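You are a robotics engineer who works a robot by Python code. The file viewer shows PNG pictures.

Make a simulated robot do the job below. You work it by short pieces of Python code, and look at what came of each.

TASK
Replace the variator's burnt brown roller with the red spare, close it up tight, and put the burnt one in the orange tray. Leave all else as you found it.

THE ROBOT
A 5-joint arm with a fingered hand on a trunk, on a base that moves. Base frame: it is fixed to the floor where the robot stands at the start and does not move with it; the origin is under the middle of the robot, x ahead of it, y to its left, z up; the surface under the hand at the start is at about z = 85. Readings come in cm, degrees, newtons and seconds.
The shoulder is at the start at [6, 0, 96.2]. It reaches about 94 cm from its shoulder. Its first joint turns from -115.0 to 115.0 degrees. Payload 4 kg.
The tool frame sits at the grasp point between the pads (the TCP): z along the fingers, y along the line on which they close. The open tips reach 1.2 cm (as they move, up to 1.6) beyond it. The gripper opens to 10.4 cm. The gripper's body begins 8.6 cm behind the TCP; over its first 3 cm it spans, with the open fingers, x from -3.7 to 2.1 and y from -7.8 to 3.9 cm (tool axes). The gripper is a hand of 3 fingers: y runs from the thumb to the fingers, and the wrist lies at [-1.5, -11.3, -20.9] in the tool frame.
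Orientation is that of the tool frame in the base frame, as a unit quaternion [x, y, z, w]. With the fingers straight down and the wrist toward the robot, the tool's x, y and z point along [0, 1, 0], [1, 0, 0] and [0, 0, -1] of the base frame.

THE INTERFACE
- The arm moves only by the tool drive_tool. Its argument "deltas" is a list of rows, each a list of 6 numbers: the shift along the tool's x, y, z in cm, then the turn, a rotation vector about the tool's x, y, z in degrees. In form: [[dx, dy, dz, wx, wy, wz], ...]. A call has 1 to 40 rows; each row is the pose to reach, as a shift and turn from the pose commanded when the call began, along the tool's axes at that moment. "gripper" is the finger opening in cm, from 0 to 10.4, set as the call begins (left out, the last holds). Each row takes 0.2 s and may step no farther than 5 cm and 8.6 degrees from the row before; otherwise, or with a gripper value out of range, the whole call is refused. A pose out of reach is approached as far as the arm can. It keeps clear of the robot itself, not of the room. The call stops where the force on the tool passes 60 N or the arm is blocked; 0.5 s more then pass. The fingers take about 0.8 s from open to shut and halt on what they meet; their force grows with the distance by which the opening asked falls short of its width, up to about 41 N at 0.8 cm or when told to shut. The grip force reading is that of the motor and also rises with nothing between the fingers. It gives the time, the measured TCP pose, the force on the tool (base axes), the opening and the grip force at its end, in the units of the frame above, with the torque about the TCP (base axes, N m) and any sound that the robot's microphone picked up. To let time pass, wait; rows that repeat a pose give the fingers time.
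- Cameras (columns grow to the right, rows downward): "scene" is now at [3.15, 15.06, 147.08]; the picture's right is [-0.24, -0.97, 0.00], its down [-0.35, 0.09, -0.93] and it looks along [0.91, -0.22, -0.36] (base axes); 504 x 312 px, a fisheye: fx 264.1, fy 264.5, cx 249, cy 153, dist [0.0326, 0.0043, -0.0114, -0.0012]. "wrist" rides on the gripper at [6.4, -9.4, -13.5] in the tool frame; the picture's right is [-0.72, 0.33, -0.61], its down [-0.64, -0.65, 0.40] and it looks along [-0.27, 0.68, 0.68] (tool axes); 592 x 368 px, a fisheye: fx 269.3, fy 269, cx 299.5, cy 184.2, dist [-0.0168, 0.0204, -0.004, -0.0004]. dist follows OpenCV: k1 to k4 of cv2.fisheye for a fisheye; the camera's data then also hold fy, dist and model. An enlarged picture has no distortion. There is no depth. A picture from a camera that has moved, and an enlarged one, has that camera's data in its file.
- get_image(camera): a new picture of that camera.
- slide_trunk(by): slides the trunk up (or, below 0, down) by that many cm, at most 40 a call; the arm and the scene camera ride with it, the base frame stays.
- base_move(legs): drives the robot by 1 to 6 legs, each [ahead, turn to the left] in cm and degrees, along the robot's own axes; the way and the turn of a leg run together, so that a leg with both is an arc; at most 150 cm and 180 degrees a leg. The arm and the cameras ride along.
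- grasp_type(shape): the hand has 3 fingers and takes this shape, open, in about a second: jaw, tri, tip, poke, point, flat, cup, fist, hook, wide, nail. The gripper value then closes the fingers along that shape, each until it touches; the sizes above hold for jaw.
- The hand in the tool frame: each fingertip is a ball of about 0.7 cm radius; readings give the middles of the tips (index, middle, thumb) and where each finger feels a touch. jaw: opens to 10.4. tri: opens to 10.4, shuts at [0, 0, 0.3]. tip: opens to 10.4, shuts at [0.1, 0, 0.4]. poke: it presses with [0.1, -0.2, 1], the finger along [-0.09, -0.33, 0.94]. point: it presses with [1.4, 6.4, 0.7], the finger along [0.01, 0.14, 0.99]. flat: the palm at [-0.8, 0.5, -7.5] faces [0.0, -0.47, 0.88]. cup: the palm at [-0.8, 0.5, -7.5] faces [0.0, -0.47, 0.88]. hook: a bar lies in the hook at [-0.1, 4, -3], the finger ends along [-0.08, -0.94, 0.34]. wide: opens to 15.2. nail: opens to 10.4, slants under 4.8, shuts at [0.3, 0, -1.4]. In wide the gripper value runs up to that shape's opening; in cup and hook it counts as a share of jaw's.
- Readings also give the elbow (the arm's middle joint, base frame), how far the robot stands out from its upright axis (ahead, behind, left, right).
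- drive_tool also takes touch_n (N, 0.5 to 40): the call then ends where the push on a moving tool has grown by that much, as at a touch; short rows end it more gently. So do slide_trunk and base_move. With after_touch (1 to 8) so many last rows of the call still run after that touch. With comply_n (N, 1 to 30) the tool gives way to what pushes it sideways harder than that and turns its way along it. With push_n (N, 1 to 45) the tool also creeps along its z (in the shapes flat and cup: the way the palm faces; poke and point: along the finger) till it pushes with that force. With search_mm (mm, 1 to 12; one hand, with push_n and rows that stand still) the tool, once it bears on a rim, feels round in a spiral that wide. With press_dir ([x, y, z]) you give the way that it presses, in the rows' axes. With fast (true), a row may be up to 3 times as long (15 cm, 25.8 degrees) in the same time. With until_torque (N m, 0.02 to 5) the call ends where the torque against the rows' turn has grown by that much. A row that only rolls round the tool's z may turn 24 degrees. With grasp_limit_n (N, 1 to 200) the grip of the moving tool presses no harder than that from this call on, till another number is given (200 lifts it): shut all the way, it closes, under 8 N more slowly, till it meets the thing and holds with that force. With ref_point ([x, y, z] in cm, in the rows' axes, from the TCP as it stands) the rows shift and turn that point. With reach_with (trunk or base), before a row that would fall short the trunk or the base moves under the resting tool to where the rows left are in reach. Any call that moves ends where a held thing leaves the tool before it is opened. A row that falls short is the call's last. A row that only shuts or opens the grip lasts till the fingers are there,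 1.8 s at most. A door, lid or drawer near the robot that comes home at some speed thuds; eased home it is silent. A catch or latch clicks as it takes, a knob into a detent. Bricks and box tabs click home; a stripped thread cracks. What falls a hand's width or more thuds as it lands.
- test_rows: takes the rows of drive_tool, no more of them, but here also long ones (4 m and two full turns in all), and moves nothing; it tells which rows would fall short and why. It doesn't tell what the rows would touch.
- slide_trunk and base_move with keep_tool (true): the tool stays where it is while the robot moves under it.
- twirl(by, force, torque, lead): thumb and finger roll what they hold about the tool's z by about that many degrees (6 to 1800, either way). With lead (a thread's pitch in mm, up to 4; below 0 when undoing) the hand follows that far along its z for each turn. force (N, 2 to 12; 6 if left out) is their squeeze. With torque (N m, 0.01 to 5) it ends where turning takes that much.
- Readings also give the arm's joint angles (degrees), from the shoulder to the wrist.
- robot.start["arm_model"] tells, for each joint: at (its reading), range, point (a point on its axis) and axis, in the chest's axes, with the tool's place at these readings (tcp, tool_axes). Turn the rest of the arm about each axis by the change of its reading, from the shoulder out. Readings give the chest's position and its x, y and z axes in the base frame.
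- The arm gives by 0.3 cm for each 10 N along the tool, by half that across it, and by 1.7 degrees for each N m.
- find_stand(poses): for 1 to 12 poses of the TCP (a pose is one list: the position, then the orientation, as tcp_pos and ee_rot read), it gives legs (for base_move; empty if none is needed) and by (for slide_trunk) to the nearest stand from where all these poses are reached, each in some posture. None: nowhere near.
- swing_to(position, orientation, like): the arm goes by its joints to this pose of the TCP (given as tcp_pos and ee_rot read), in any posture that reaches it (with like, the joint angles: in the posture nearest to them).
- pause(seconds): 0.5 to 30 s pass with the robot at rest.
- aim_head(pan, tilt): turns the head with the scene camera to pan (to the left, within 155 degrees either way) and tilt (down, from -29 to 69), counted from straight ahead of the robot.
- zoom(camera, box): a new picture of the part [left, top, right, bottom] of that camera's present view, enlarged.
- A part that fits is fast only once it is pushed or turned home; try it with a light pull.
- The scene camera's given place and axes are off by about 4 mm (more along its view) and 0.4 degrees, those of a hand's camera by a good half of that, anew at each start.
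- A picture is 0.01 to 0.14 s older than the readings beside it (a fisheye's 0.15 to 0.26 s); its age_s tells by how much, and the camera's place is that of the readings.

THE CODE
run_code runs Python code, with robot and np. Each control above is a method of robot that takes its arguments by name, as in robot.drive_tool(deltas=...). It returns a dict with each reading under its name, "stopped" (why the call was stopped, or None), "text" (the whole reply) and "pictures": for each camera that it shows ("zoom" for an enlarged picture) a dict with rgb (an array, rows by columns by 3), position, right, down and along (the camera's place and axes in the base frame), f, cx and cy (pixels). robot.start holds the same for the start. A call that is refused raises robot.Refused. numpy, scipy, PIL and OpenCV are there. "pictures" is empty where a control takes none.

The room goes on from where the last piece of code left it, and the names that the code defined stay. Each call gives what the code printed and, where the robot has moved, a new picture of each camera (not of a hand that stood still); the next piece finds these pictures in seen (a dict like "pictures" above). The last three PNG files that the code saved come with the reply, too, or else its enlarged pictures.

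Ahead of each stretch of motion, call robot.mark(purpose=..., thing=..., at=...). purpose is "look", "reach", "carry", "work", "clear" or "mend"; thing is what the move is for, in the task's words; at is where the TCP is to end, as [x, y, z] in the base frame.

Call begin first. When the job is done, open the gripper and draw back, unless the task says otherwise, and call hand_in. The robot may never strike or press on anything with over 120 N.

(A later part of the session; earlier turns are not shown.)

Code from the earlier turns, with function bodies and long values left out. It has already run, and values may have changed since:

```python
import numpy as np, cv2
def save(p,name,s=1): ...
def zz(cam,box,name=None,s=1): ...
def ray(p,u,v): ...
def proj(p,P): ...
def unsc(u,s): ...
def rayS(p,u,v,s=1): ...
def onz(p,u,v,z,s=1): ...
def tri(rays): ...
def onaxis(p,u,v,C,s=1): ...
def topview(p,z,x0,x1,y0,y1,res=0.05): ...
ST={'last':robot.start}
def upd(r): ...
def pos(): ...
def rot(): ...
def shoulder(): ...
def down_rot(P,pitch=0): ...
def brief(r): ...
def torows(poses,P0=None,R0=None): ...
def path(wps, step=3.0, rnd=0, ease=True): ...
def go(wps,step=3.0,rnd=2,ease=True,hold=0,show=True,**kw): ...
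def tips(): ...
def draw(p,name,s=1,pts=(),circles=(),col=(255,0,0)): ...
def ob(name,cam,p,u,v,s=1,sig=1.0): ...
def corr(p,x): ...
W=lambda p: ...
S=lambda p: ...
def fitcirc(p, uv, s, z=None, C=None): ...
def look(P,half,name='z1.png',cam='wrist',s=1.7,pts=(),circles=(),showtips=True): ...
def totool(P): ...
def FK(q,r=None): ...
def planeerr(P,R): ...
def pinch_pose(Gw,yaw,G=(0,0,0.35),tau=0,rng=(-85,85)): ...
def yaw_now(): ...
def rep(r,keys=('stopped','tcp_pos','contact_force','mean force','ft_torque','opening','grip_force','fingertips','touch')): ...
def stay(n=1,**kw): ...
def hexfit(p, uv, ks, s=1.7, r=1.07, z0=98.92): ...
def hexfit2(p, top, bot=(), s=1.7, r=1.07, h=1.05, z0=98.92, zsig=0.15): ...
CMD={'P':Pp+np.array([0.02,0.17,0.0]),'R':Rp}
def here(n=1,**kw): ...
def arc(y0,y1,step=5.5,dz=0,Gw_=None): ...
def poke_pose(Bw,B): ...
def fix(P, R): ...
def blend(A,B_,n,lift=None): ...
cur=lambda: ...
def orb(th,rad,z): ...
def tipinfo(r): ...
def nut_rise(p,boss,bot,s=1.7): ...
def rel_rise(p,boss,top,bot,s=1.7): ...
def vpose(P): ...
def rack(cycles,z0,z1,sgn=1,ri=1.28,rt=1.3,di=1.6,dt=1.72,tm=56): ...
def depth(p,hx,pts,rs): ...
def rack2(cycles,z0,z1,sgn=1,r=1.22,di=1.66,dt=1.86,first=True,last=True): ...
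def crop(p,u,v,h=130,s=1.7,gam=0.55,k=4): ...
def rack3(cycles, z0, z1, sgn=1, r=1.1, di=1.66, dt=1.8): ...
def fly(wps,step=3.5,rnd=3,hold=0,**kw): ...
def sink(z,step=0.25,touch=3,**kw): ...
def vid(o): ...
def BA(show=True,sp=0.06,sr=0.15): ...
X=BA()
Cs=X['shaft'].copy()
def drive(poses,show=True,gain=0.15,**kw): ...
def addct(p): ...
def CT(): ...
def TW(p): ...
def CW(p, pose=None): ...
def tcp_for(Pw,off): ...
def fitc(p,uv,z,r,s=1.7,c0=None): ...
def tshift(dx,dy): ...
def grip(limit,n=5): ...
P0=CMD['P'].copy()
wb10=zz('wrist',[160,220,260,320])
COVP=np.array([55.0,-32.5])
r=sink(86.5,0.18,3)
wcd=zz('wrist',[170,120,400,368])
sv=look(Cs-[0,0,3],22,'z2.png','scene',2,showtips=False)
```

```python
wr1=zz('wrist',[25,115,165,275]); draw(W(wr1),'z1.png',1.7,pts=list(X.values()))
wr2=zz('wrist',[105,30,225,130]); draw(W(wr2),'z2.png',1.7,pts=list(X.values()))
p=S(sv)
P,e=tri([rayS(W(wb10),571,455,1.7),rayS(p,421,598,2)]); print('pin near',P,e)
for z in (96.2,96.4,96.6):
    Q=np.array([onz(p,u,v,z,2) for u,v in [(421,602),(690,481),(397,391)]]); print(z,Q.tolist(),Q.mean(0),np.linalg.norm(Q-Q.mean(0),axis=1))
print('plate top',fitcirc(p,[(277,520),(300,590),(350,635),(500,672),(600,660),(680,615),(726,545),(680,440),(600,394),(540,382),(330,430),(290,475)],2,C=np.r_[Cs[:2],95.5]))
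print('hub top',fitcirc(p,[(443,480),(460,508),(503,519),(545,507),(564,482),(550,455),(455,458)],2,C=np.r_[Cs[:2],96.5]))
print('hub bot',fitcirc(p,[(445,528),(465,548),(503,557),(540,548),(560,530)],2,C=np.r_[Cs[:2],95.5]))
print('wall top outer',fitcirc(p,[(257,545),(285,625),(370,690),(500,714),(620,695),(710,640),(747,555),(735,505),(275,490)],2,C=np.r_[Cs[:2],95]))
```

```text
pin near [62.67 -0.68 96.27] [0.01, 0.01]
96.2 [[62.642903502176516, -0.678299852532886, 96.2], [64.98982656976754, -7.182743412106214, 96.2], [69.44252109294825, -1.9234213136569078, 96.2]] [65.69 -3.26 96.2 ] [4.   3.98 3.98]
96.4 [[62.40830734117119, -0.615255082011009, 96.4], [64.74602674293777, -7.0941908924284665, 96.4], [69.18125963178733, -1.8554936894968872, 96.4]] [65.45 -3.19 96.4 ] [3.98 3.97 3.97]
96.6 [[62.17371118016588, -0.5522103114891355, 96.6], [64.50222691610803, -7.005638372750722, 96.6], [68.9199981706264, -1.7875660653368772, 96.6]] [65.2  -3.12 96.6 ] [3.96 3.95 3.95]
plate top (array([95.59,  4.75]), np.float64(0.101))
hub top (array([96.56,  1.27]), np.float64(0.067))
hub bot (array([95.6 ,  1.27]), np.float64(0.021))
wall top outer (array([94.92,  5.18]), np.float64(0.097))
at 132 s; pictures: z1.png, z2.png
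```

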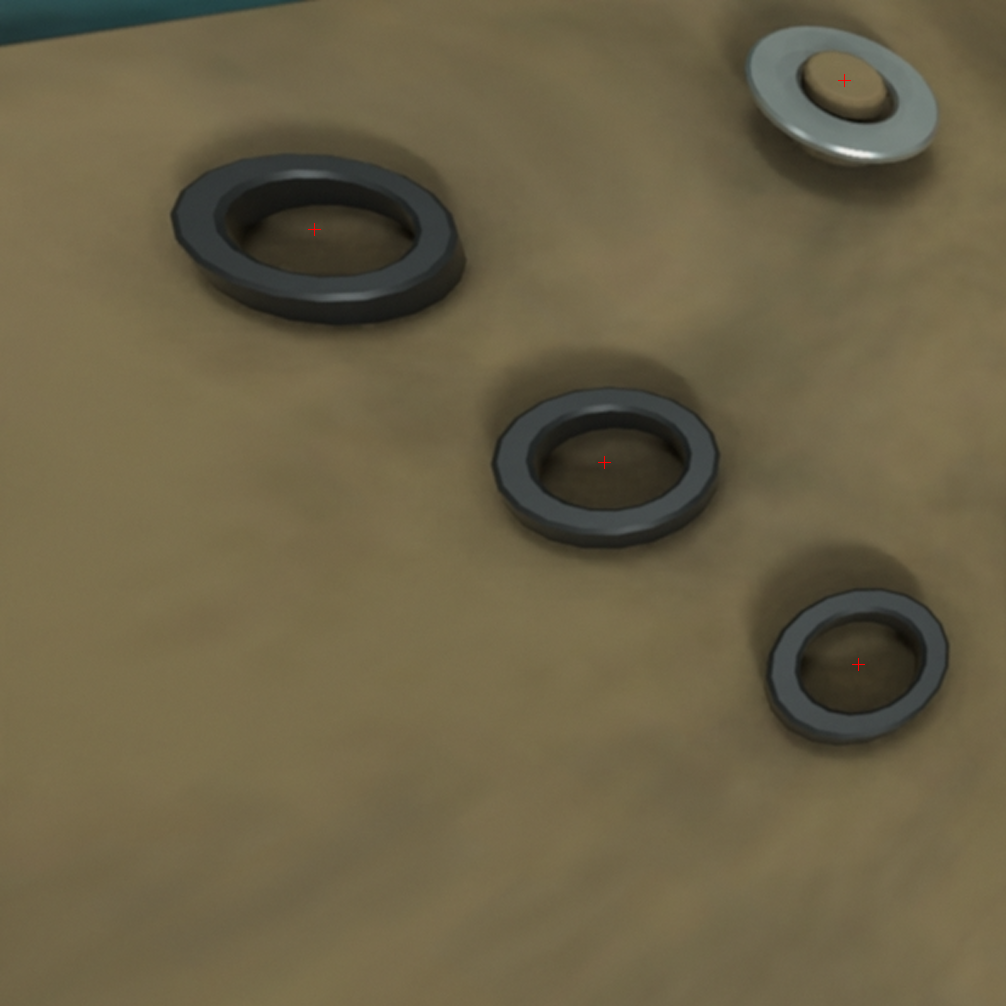

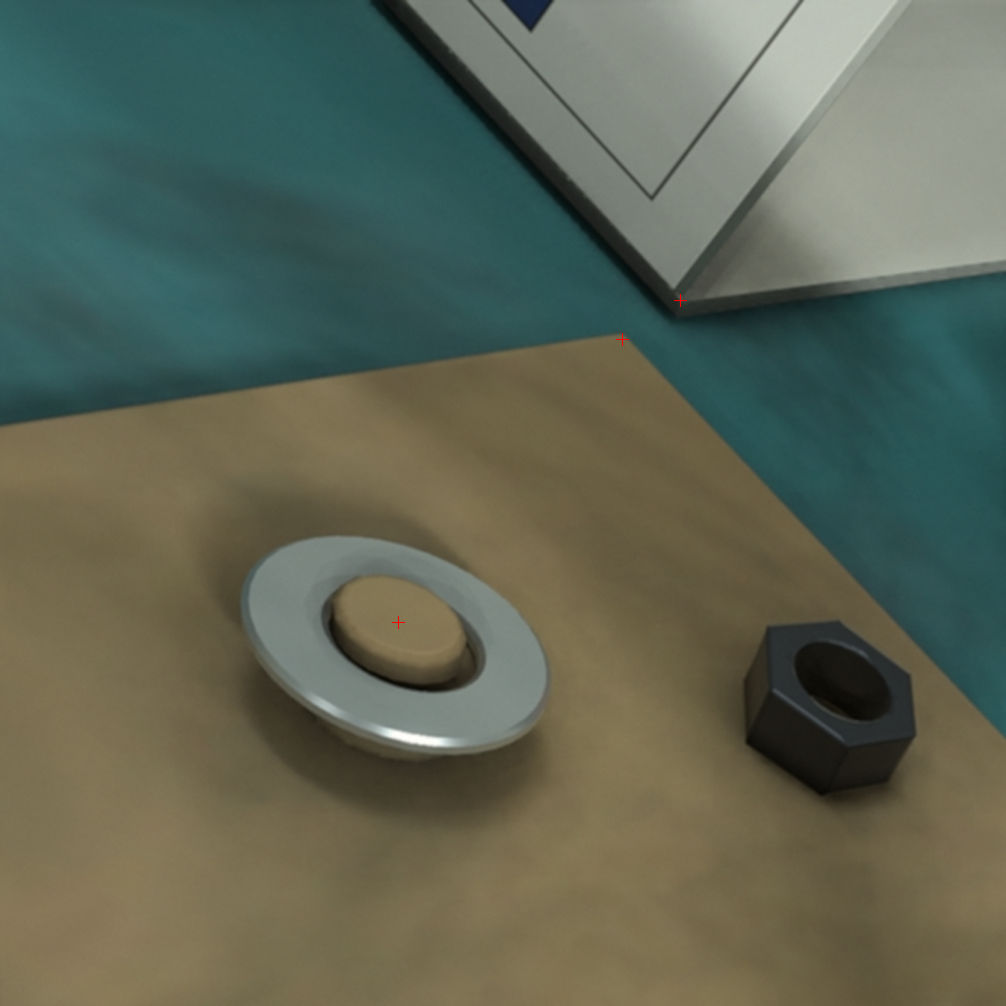

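```python
robot.mark(purpose='clear',thing='variator cover',at=[55,-32.5,92])
r=here(2,gripper=12.4)
wcd2=zz('wrist',[170,120,400,368])
robot.mark(purpose='reach',thing='variator ramp plate',at=[65.5,-3.25,95.5])
P0=CMD['P'].copy()
r=fly([P0+[0,0,8],[62,-16,102.5],[65.5,-3.25,102.5]],rnd=5)
r=upd(robot.grasp_type(shape='nail')); rep(r)
r=drive([vpose([65.5,-3.25,z]) for z in (102.3,101.8,101.2,100.7,100.4,100.3,100.3,100.3,100.3)],gripper=3.6)
wp1=look(Cs-[0,0,2],75,'z1.png',pts=[Cs])
sp1=look(Cs,25,'z2.png','scene',2)
```

```text
err [ 0.05 -0.02 -0.03] [ 0.11 -0.2  -0.27]
t 133.3 yaw -34.8 {'tcp_pos': [55.04, -32.55, 87.06], 'contact_force': [-0.2, -0.5, -0.2], 'mean force': [0.2, -0.09, 0.48], 'ft_torque': [0.04, -0.01, -0.01], 'opening': 12.56, 'grip_force': 0.1, 'fingertips': [[0.67, 6.96, -0.44], [-1.17, 6.89, -0.14], [0.04, -6.91, -0.44]]} []
   err [ 0.13 -0.05  0.05] [0.   0.   0.07]
t 137.4 yaw -4.6 {'tcp_pos': [65.63, -3.3, 102.55], 'contact_force': [0.2, 0.5, 0.2], 'ft_torque': [0.0, 0.03, -0.02], 'opening': 12.51, 'grip_force': 0.0, 'fingertips': [[0.67, 6.96, -0.44], [-1.17, 6.89, -0.14], [0.02, -6.99, -0.39]]} []
t 138.3 yaw -4.6 {'tcp_pos': [65.62, -3.27, 102.52], 'contact_force': [0.6, -0.6, -0.3], 'ft_torque': [0.0, -0.04, 0.0], 'opening': 9.54, 'grip_force': 0.1, 'fingertips': [[0.06, 5.72, 0.28], [-0.95, -0.24, -4.51], [-0.05, -6.0, 0.01]]} []
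   err [ 0.02 -0.05 -0.09] [ 0.16 -0.01  0.22]
t 140.3 yaw -4.8 {'tcp_pos': [65.52, -3.3, 100.21], 'contact_force': [-0.2, 0.1, 0.0], 'mean force': [0.1, -0.43, -0.5], 'ft_torque': [-0.02, 0.0, -0.01], 'opening': 3.59, 'grip_force': 0.0, 'fingertips': [[0.22, 2.48, -1.37], [-0.92, -0.31, -4.71], [0.08, -2.6, -1.47]]} []
at 140 s; pictures: scene, wrist, z1.png, z2.png
```

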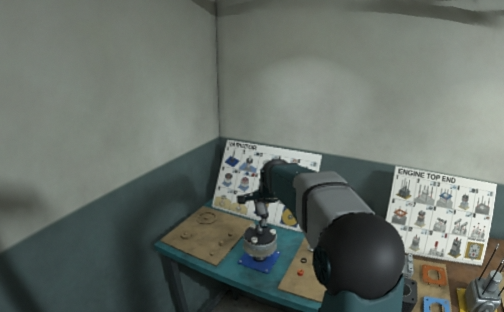

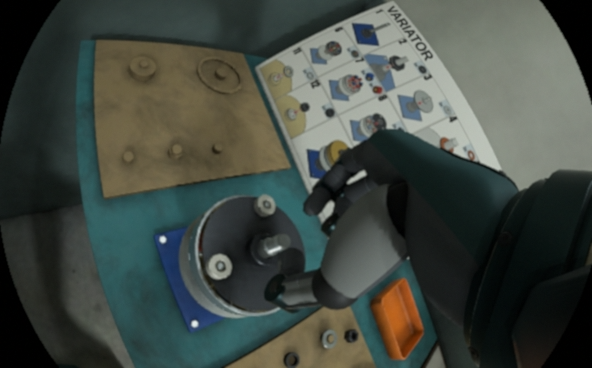

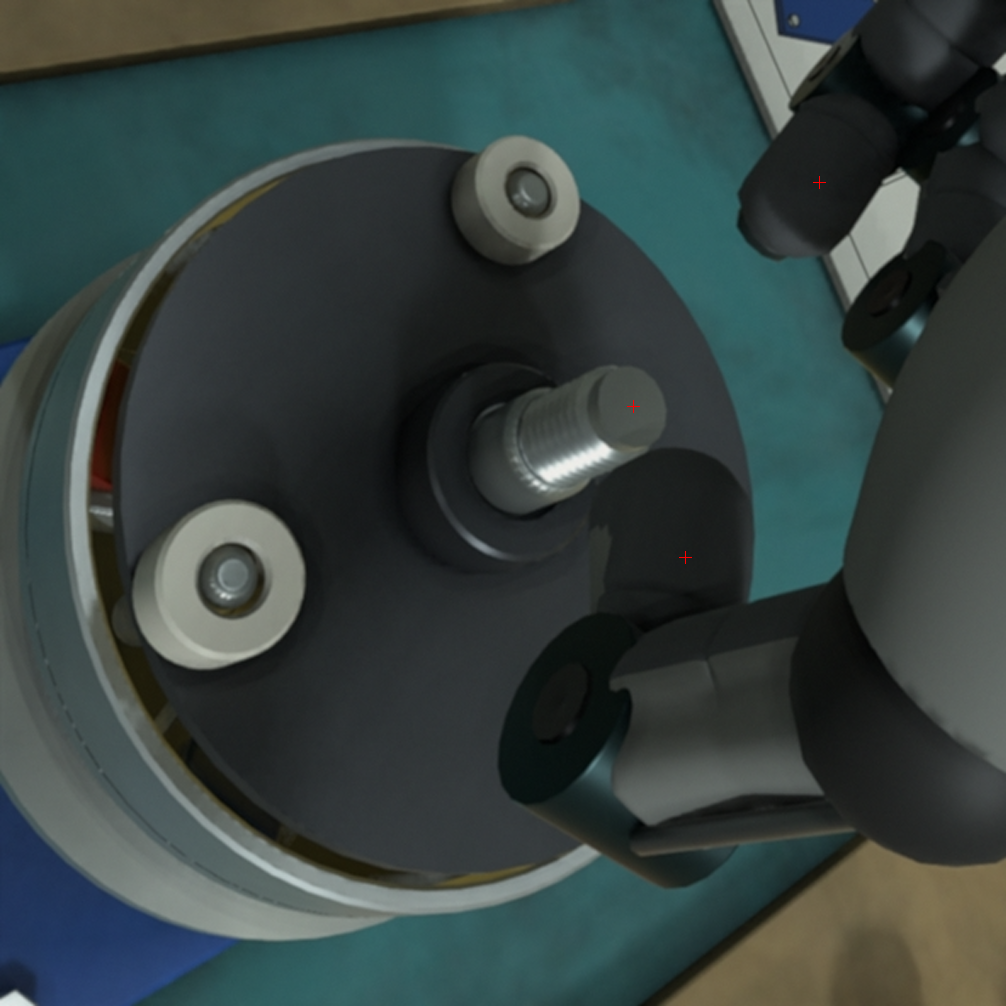

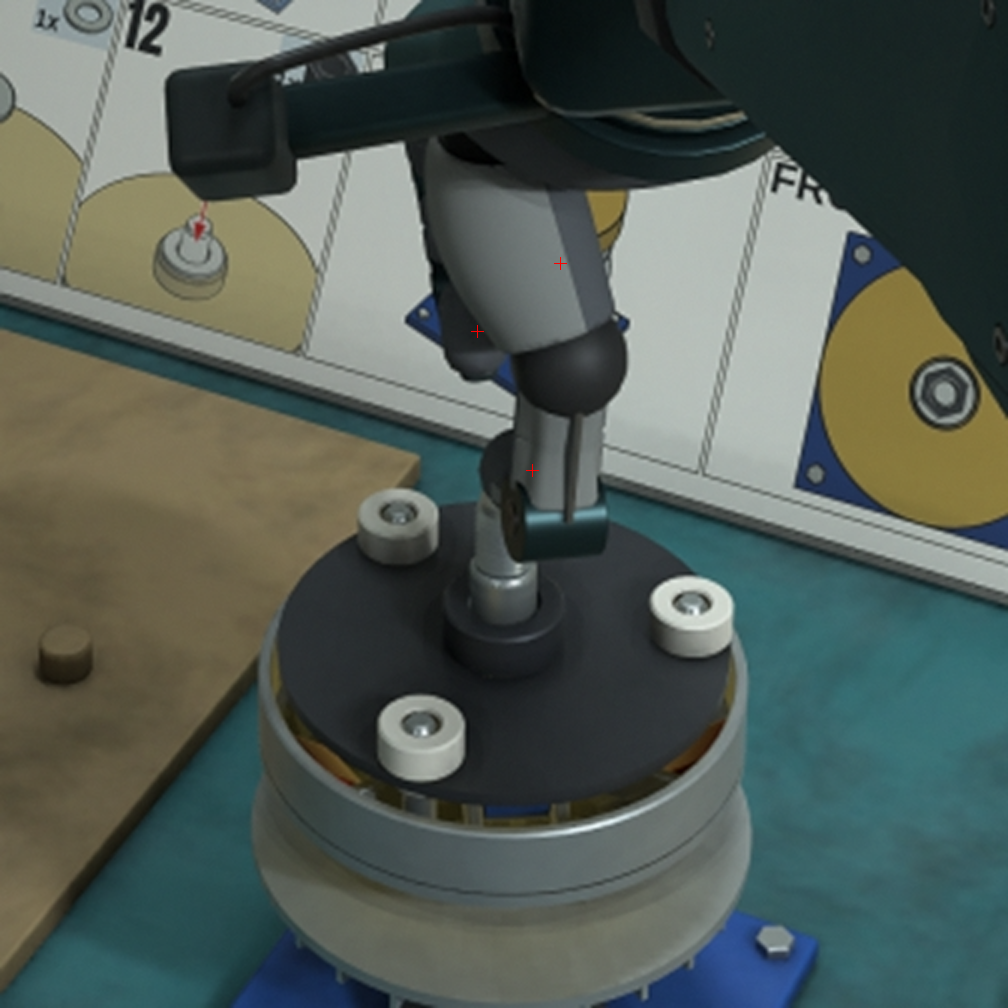

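```python
def onx(p,u,v,x,s=1.7):
    o,d=rayS(p,u,v,s); return o+d*(x-o[0])/d[0]
p=TW(wp1)
print('mid DIP disc',onx(p,885,292,-0.17),onx(p,885,292,0.0), 'edge',onx(p,845,340,-0.17),onx(p,925,243,-0.17))
print('idx DIP disc',onx(p,822,70,0.95),'thumb IP',onx(p,560,702,1.0), totool(tri([rayS(W(wp1),560,702,1.7),rayS(S(sp1),513,517,2)])[0]))
print('idx nail',onx(p,757,247,0.22))
for pic,nm in ((W(wp1),'W'),(CW(wp1),'CW')):
    sh=onz(pic,631,408,99.17,1.7); a_=onz(pic,235,574,96.3,1.7); b_=onz(pic,530,188,96.3,1.7)
    print(nm,sh,a_,b_,np.degrees(np.arctan2(*(b_-a_)[[1,0]])),np.linalg.norm(b_-a_))
    print('  hub',fitcirc(pic,[(510,362),(460,378),(430,430),(438,495),(480,545),(525,560),(560,550)],1.7,z=96.56),'plate',fitcirc(pic,[(400,148),(285,182),(170,290),(122,430),(135,600),(200,760),(330,850),(450,872),(720,375),(650,255)],1.7,z=95.6))
    print('  bush near',fitcirc(pic,[(235,501),(185,525),(167,580),(185,630),(230,655),(280,630),(305,575),(285,522)],1.7,z=96.35),'far',fitcirc(pic,[(520,137),(485,160),(480,200),(500,238),(535,253),(570,230),(579,195),(560,155)],1.7,z=96.35))
wp2=zz('wrist',[290,160,370,250]); draw(TW(wp2),'z1.png',1.7,pts=np.array(ST['last']['fingertips']))
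```

```text
mid DIP disc [-0.17  0.65 -2.89] [ 0.    0.4  -3.15] edge [-0.17  0.16 -2.47] [-0.17  1.16 -3.31]
idx DIP disc [ 0.95  3.8  -1.73] thumb IP [ 1.   -4.5  -2.05] [ 0.9  -4.64 -1.92]
idx nail [ 0.22  2.01 -0.55]
W [65.5  -3.18 99.17] [62.58 -0.64 96.3 ] [69.32 -1.89 96.3 ] -10.513895512419234 6.855882171029166
  hub (array([65.52, -3.2 ,  1.28]), np.float64(0.019)) plate (array([65.45, -3.19,  4.76]), np.float64(0.122))
  bush near (array([62.56, -0.65,  0.82]), np.float64(0.036)) far (array([69.19, -1.9 ,  0.87]), np.float64(0.065))
CW [65.75 -3.2  99.17] [62.79 -0.63 96.3 ] [69.59 -1.88 96.3 ] -10.450487649983371 6.916734952402871
  hub (array([65.77, -3.21,  1.29]), np.float64(0.018)) plate (array([65.7, -3.2,  4.8]), np.float64(0.125))
  bush near (array([62.77, -0.64,  0.82]), np.float64(0.036)) far (array([69.47, -1.9 ,  0.87]), np.float64(0.067))
at 140 s; pictures: z1.png
```

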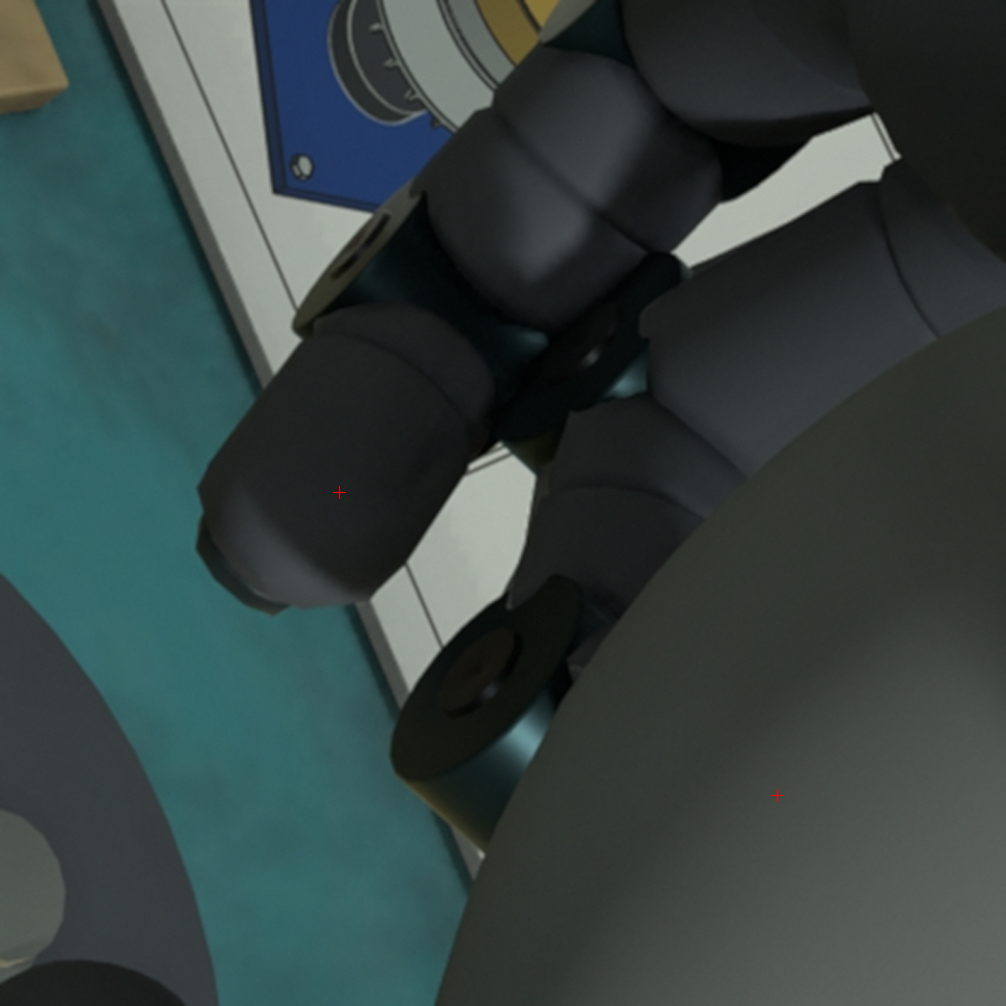

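```python
PIN0=dict(near=np.array([62.58,-0.64]),far=np.array([69.32,-1.89]),ang=-10.5)
robot.mark(purpose='reach',thing='variator ramp plate',at=[65.7,-3.15,95.9])
r=upd(robot.grasp_type(shape='wide'))
PT=1.6
def ppose(P,pitch=None):
    P=np.array(P,float); return fix(P,down_rot(P,PT if pitch is None else pitch))
print(ppose([65.7,-3.15,96])[1].apply([0,1,0]))
```

```text
[ 1.   -0.08 -0.03]
at 141 s; pictures: scene, wrist
```

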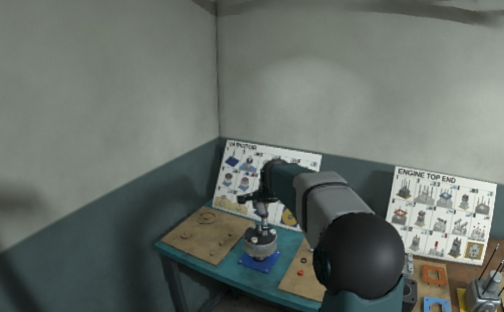

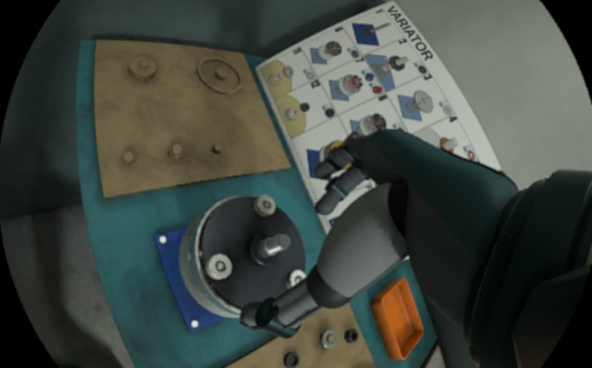

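```python
PT=-1.6
r=drive([ppose([65.52+0.24*min(1,i/3),-3.25+0.1*min(1,i/3),z]) for i,z in enumerate((100.0,99.3,98.4,97.5,96.8,96.3,96.0,95.85),1)],gripper=10.8,touch_n=4)
if not r['stopped']:
    r=grip(14,5)
    PL_GRIP=dict(tcp=pos(),cmd=CMD['P'].copy(),r=ST['last'])
    wp3=zz('wrist',[170,130,380,350]); draw(TW(wp3),'z1.png',1.7,pts=np.array(r['fingertips']))
    sp3=look(Cs-[0,0,3],22,'z2.png','scene',2)
```

```text
err [ 0.08 -0.03  0.05] [-0.1  -0.01  0.17]
t 143.7 yaw -4.6 {'tcp_pos': [65.84, -3.18, 95.9], 'contact_force': [0.4, -0.4, 0.1], 'ft_torque': [0.02, 0.01, 0.0], 'opening': 10.53, 'grip_force': 0.0, 'fingertips': [[0.62, 6.11, 0.32], [-1.12, 6.07, 0.29], [0.0, -6.14, -0.02]]} []
   err [ 0.18 -0.09  0.25] [-0.17 -0.09 -0.02]
t 145.4 yaw -4.5 {'tcp_pos': [65.95, -3.24, 96.11], 'contact_force': [1.5, 0.2, 4.8], 'mean force': [0.27, 0.09, 1.29], 'ft_torque': [0.02, -0.02, 0.02], 'opening': 9.13, 'grip_force': 11.8, 'fingertips': [[0.62, 4.67, 0.57], [-1.1, 4.58, 0.44], [-0.07, -5.44, 0.28]], 'touch': [[0.49, 4.46, 0.61], [-0.96, 4.52, 0.81], [0.02, -5.22, 0.26]]} []
at 145 s; pictures: scene, wrist, z1.png, z2.png
```

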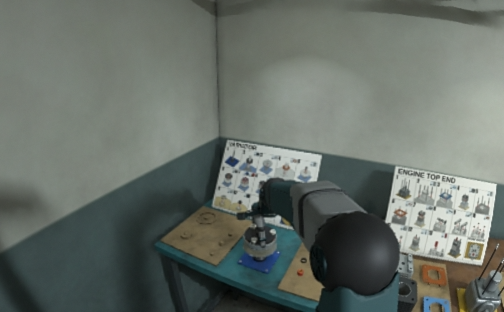

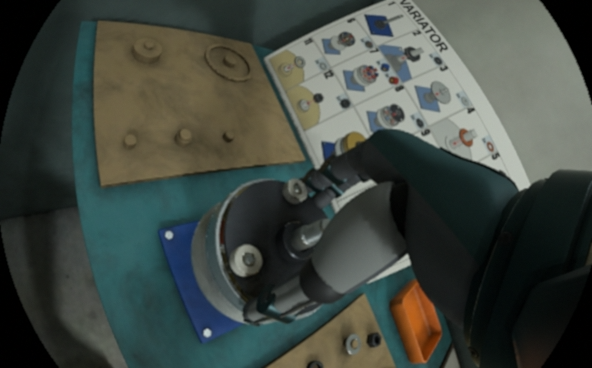

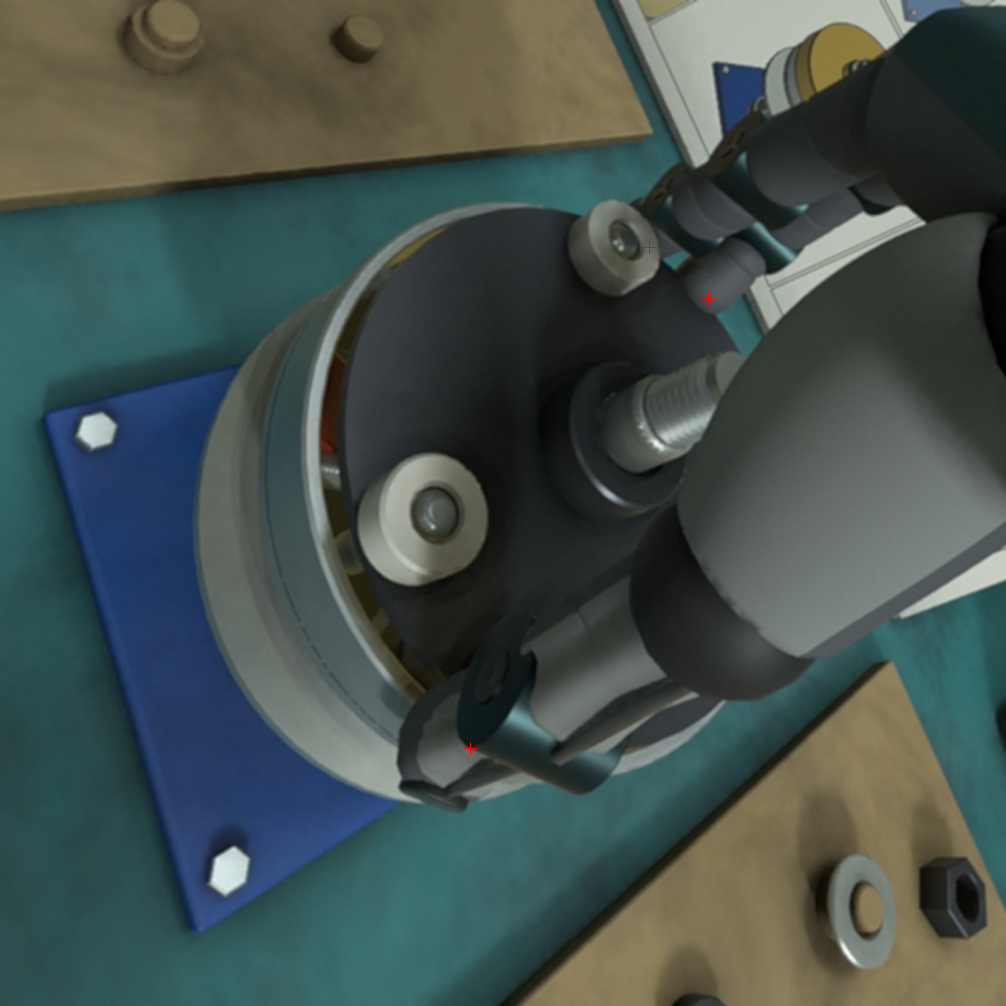

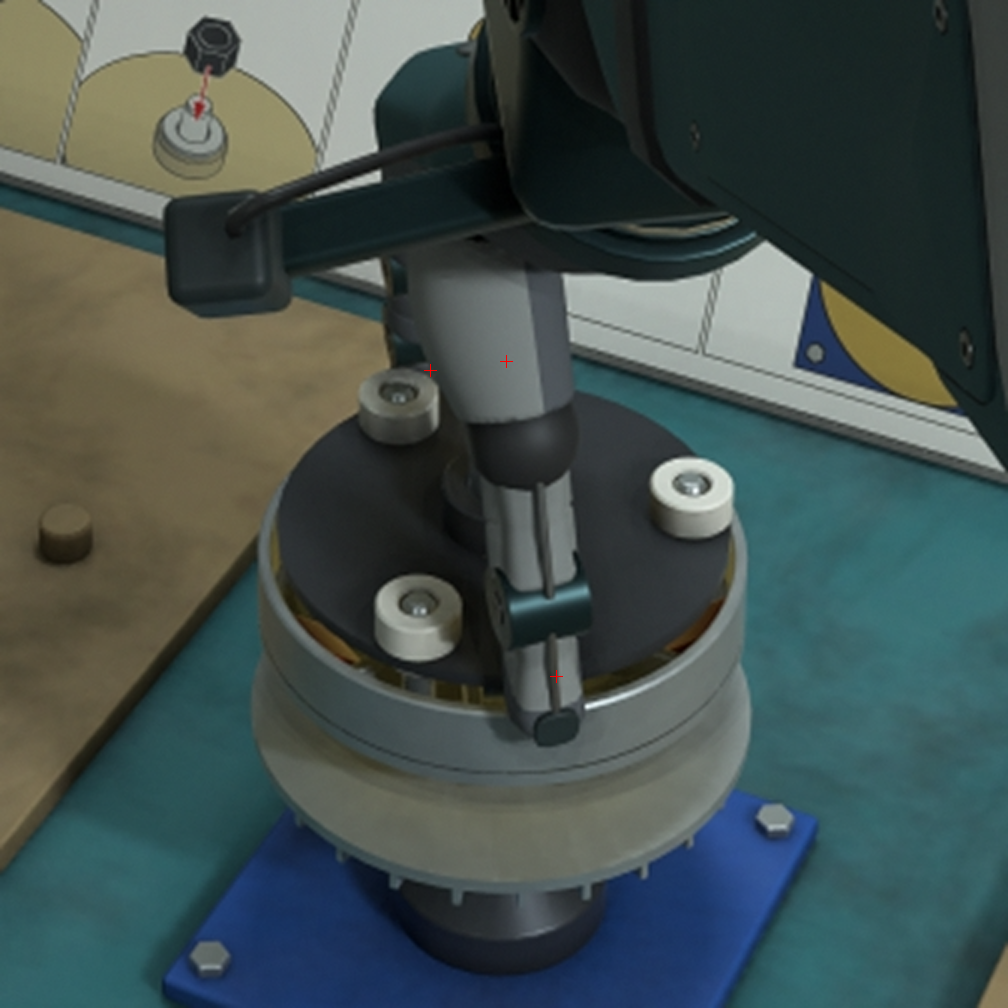

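```python
robot.mark(purpose='carry',thing='variator ramp plate',at=[43.5,-23.5,87.6])
P0=CMD['P'].copy()
r=drive([ppose(P0+[0.05,0,dz]) for dz in (0.15,0.3,0.5,0.7,0.9,0.9,0.9,0.9)],touch_n=10)
wp4=zz('wrist',[170,130,380,350]); draw(TW(wp4),'z1.png',1.7,pts=np.array(r['fingertips']))
sp4=look(Cs-[0,0,3],22,'z2.png','scene',2,showtips=False)
wp5=zz('wrist',[280,160,350,230]); draw(TW(wp5),'z3.png',1.7,pts=np.array(r['fingertips']))
```

```text
err [-0.16 -0.08  0.1 ] [-0.02  0.07  0.01]
t 147.2 yaw -4.5 {'tcp_pos': [65.66, -3.23, 96.86], 'contact_force': [-3.4, 0.4, 4.1], 'mean force': [-3.21, 0.18, 3.71], 'ft_torque': [0.04, 0.06, 0.01], 'opening': 8.15, 'grip_force': 13.9, 'fingertips': [[0.57, 3.9, 0.43], [-1.08, 3.56, 0.3], [0.01, -4.33, 0.59]], 'touch': [[0.98, 4.11, 1.21], None, [-0.53, -4.78, 1.2]]} []
at 148 s; pictures: scene, wrist, z1.png, z2.png, z3.png
```

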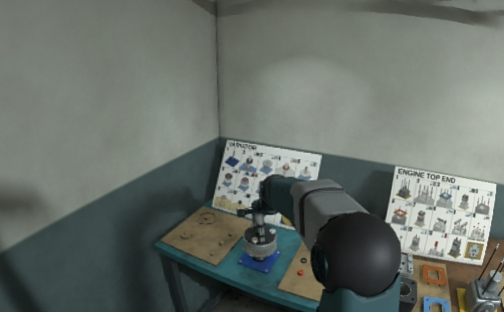

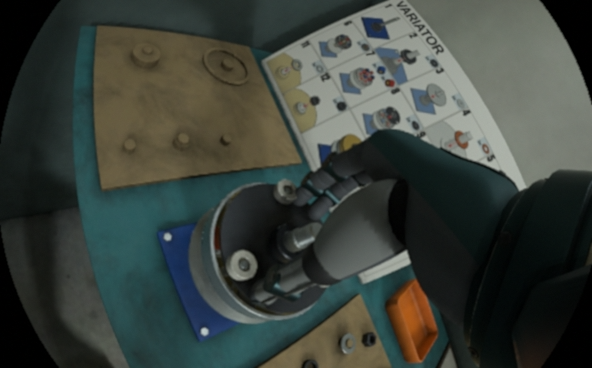

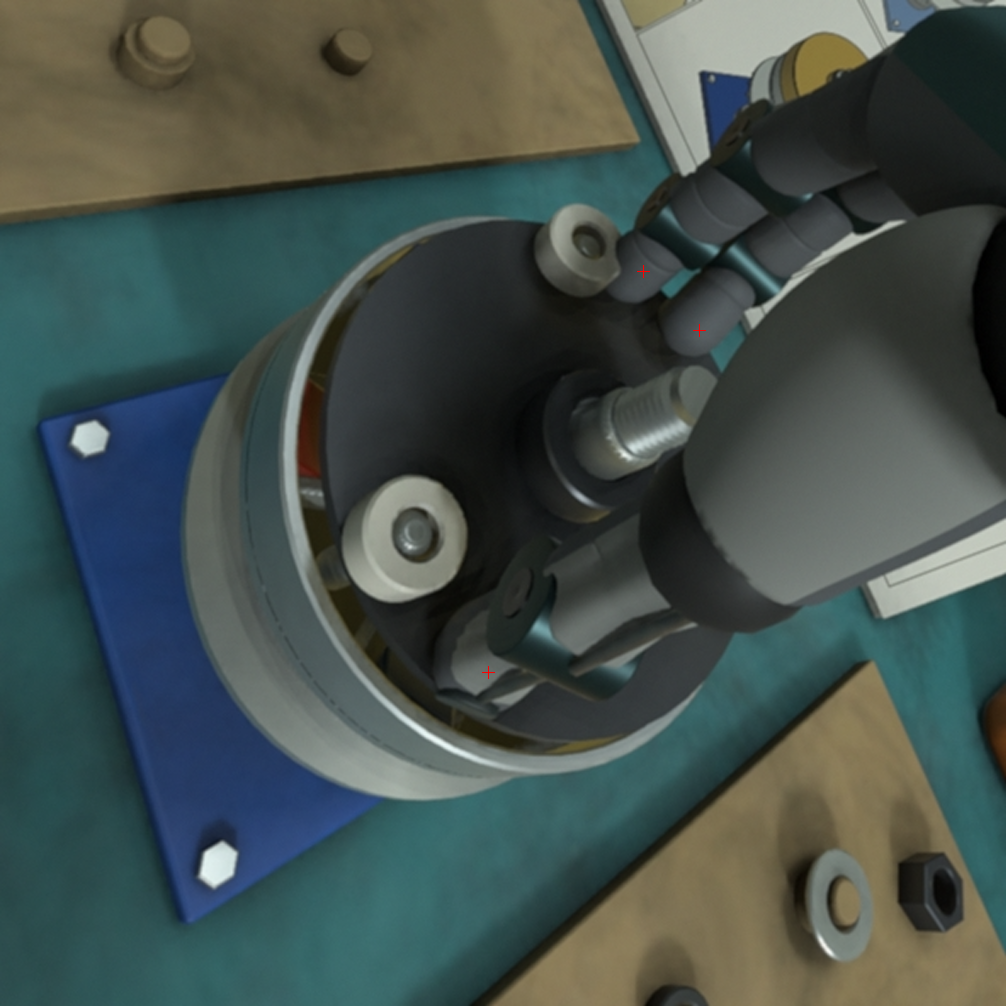

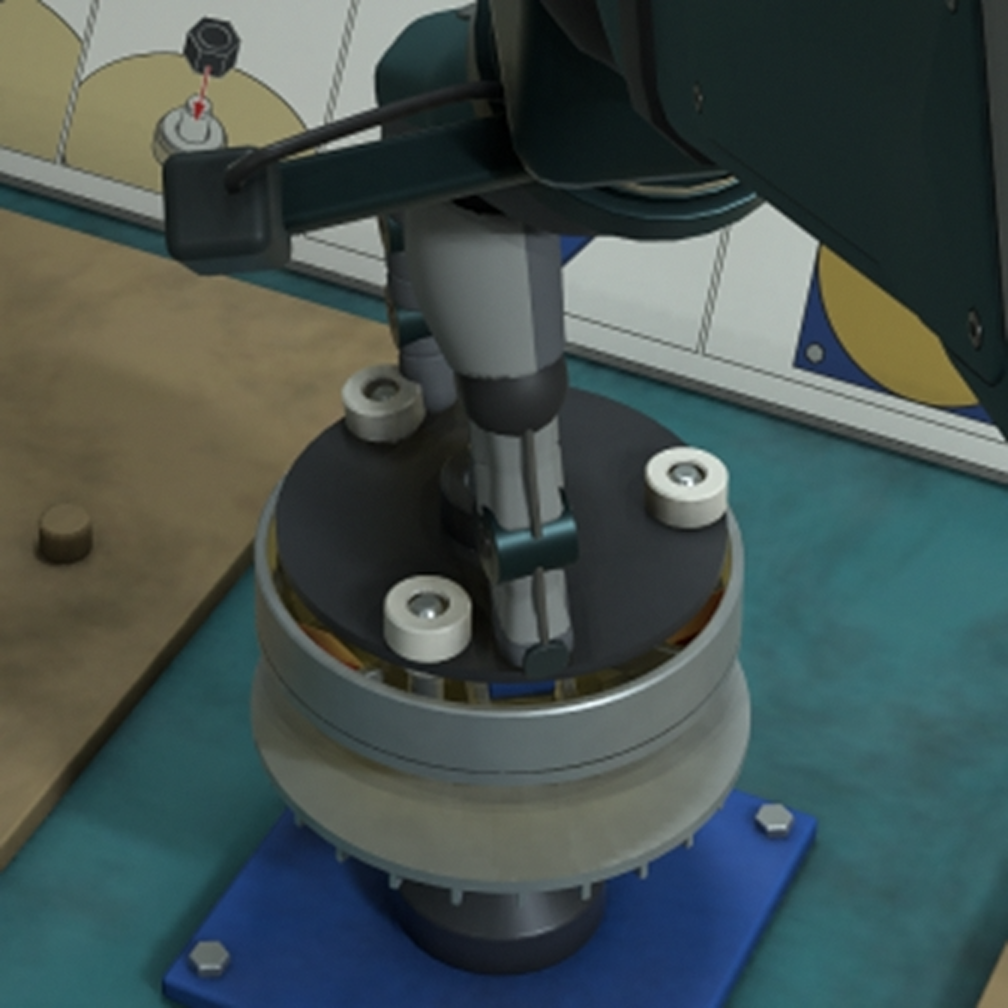

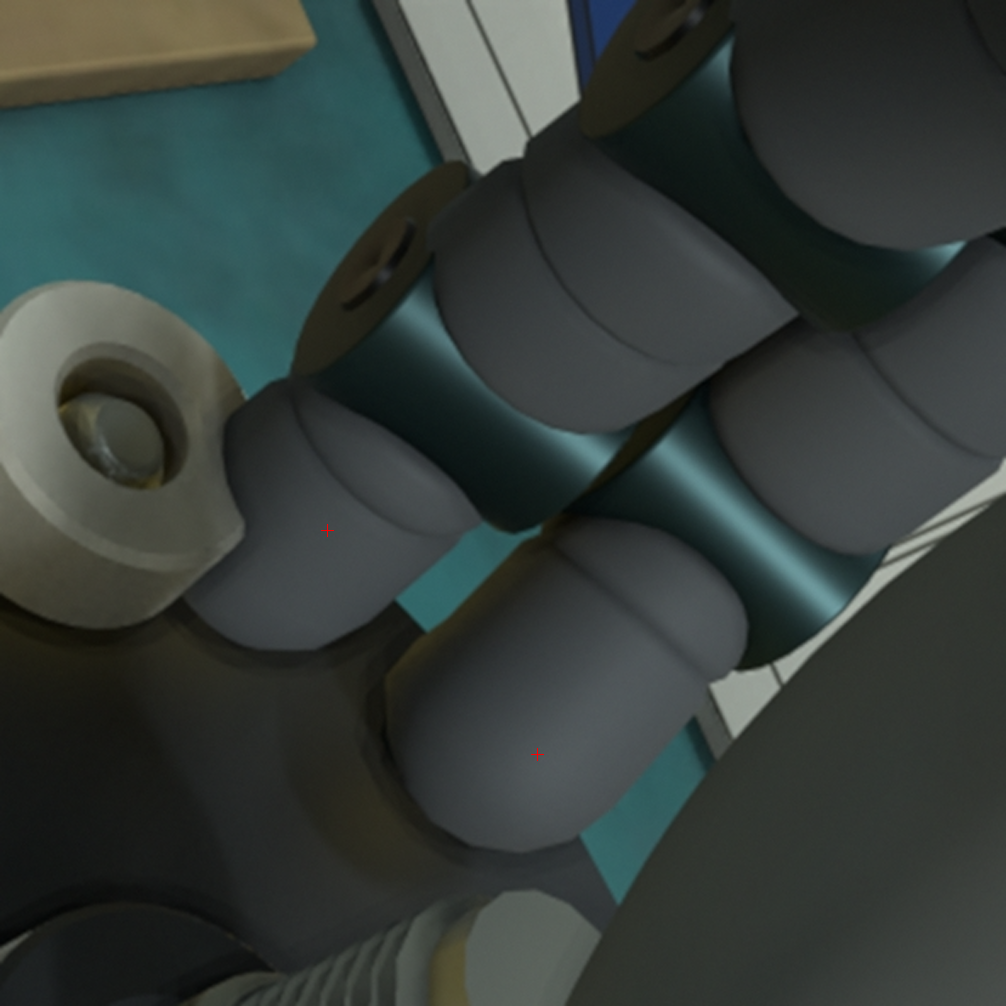

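```python
robot.mark(purpose='mend',thing='variator ramp plate',at=[65.6,-3.45,95.0])
P0=CMD['P'].copy()
r=drive([ppose(P0+[0,0,0.1]),ppose(P0+[0,0,0.4])]+[ppose([65.7,-3.25,z],pt) for z,pt in ((98.2,-1.2),(99.4,-0.6),(100.1,-0.2),(100.3,0))],gripper=11)
r=upd(robot.grasp_type(shape='nail'))
r=drive([vpose([65.65,-3.42,z]) for z in (100.2,100.0,99.6,99.1,98.6,98.2,98.0,98.0,98.0)],gripper=3.4)
wp6=look([65.5,-3.2,96.5],70,'z1.png',pts=[Cs])
sp6=look(Cs-[0,0,3],22,'z2.png','scene',2)
```

```text
err [-0.06 -0.07 -0.19] [ 0.16 -0.   -0.05]
t 149.4 yaw -4.6 {'tcp_pos': [65.64, -3.32, 100.11], 'contact_force': [0.3, 0.1, 0.1], 'ft_torque': [0.02, -0.02, -0.02], 'opening': 10.98, 'grip_force': 0.0, 'fingertips': [[0.61, 6.18, 0.09], [-1.13, 6.23, 0.38], [-0.02, -6.25, 0.02]]} []
   err [0.18 0.08 0.06] [ 0.16 -0.01 -0.04]
t 152.3 yaw -4.6 {'tcp_pos': [65.83, -3.34, 98.06], 'contact_force': [-0.5, -0.3, 0.0], 'mean force': [0.26, -0.53, -0.42], 'ft_torque': [0.02, -0.01, 0.03], 'opening': 3.38, 'grip_force': 0.1, 'fingertips': [[0.17, 2.39, -1.34], [-0.94, -0.38, -4.65], [0.09, -2.49, -1.53]]} []
at 152 s; pictures: scene, wrist, z1.png, z2.png
```

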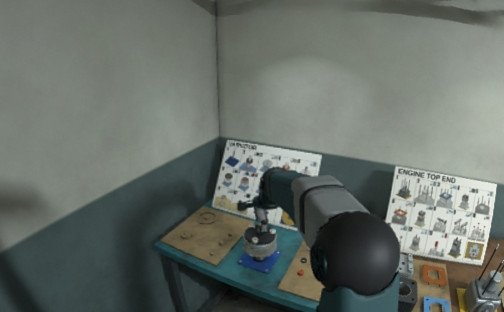

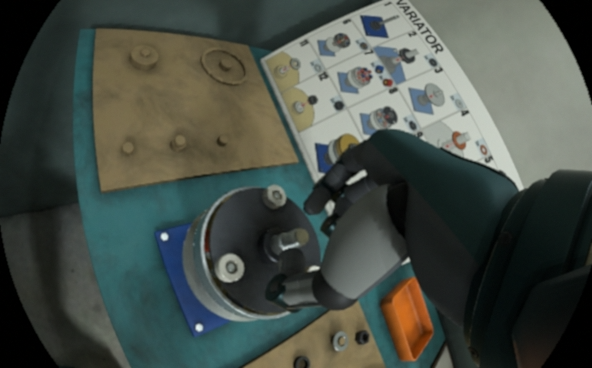

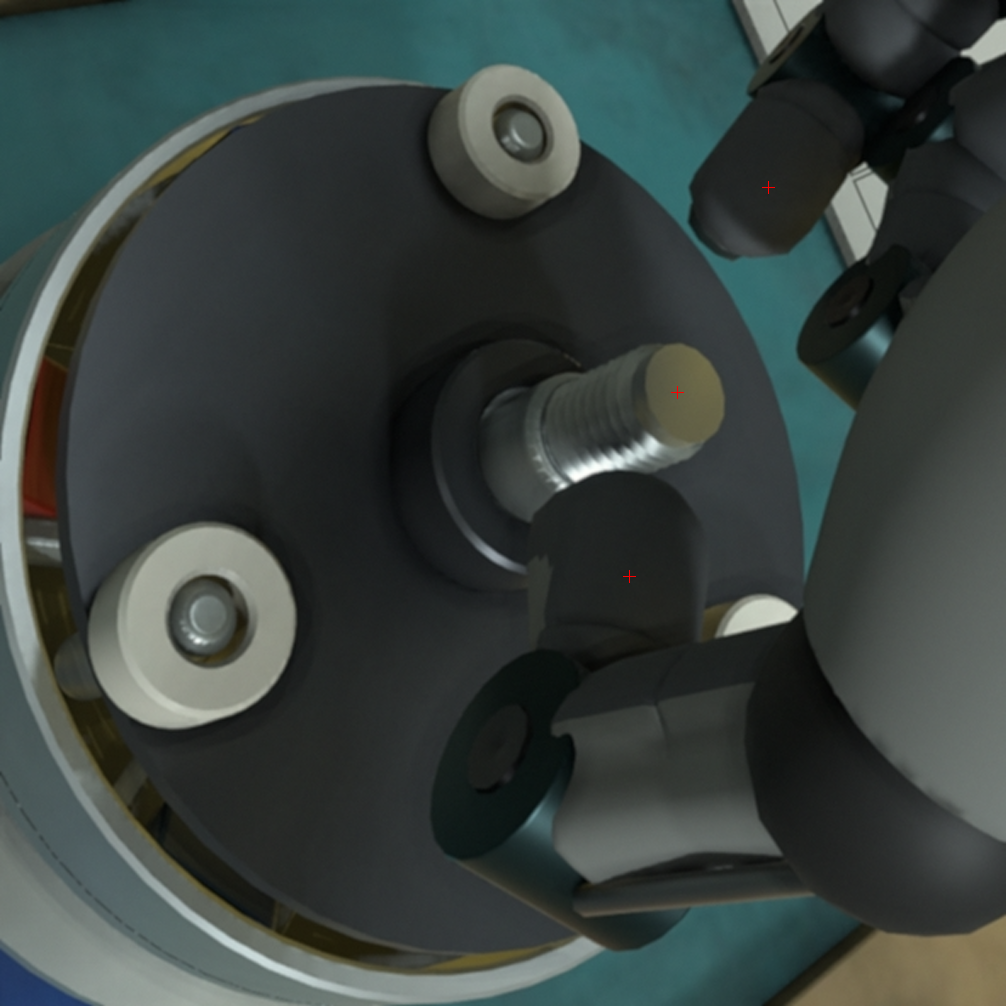

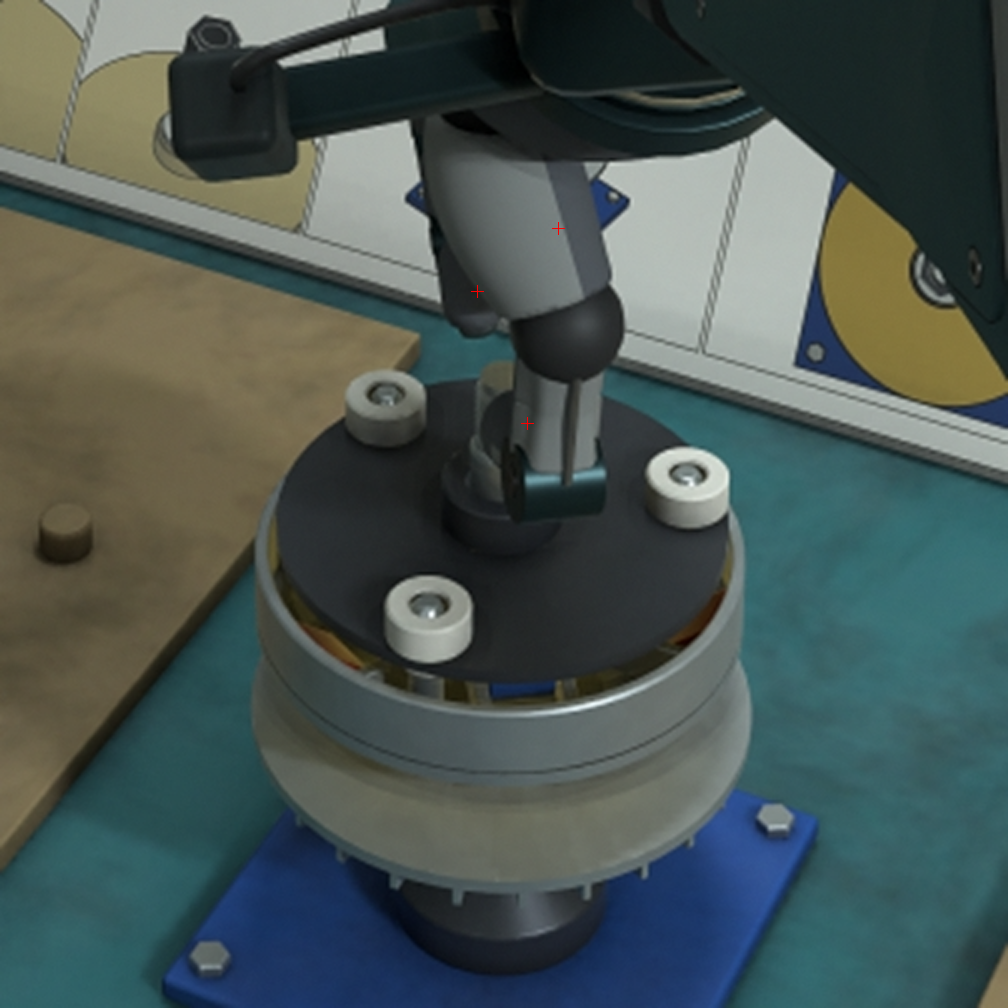

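```python
p=TW(wp6); zt=pos()[2]
print('shaft',onz(p,684,396,zt-99.17,1.7))
hub=fitcirc(p,[(520,339),(470,356),(437,410),(438,475),(470,535),(520,568)],1.7,z=zt-96.56); print('hub',hub)
a_=onz(W(wp6),208,611,96.3,1.7); b_=onz(W(wp6),522,131,96.3,1.7); print(a_,b_,np.degrees(np.arctan2(*(b_-a_)[[1,0]])))
print(CMD['P'],pos())
```

```text
shaft [ 0.11 -0.12 -1.11]
hub (array([ 0.16, -0.04,  1.27]), np.float64(0.006))
[62.47 -0.77 96.3 ] [69.32 -1.69 96.3 ] -7.657067112107728
[65.68 -3.41 98.01] [65.83 -3.34 98.06]
at 152 s; pictures: none, as the robot has not moved
```

```python
robot.mark(purpose='reach',thing='variator ramp plate',at=[65.7,-3.45,95.0])
T=tshift(-0.06,-0.04)
r=drive([vpose([T[0],T[1],z]) for z in (97.5,96.9,96.3,95.9,95.6,95.4,95.2,95.05,94.9,94.75,94.6,94.45)],touch_n=3)
wp7=look([65.5,-3.2,96.5],70,'z1.png')
```

```text
cmd [65.63 -3.46 96.48]
t 153.8 yaw -4.6 {'stopped': "stopped in row 4: the force on the tool changed by as much as was asked; the commanded pose now lies on the row's line, as far along as the tool got", 'tcp_pos': [65.65, -3.39, 96.49], 'contact_force': [0.6, -2.1, 0.6], 'ft_torque': [0.06, -0.01, -0.02], 'opening': 3.4, 'grip_force': 0.0, 'fingertips': [[0.17, 2.39, -1.34], [-0.89, -0.23, -4.66], [0.09, -2.49, -1.53]], 'touch': [None, [-0.4, 0.09, -2.66], None]} []
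at 154 s; pictures: scene, wrist, z1.png
```

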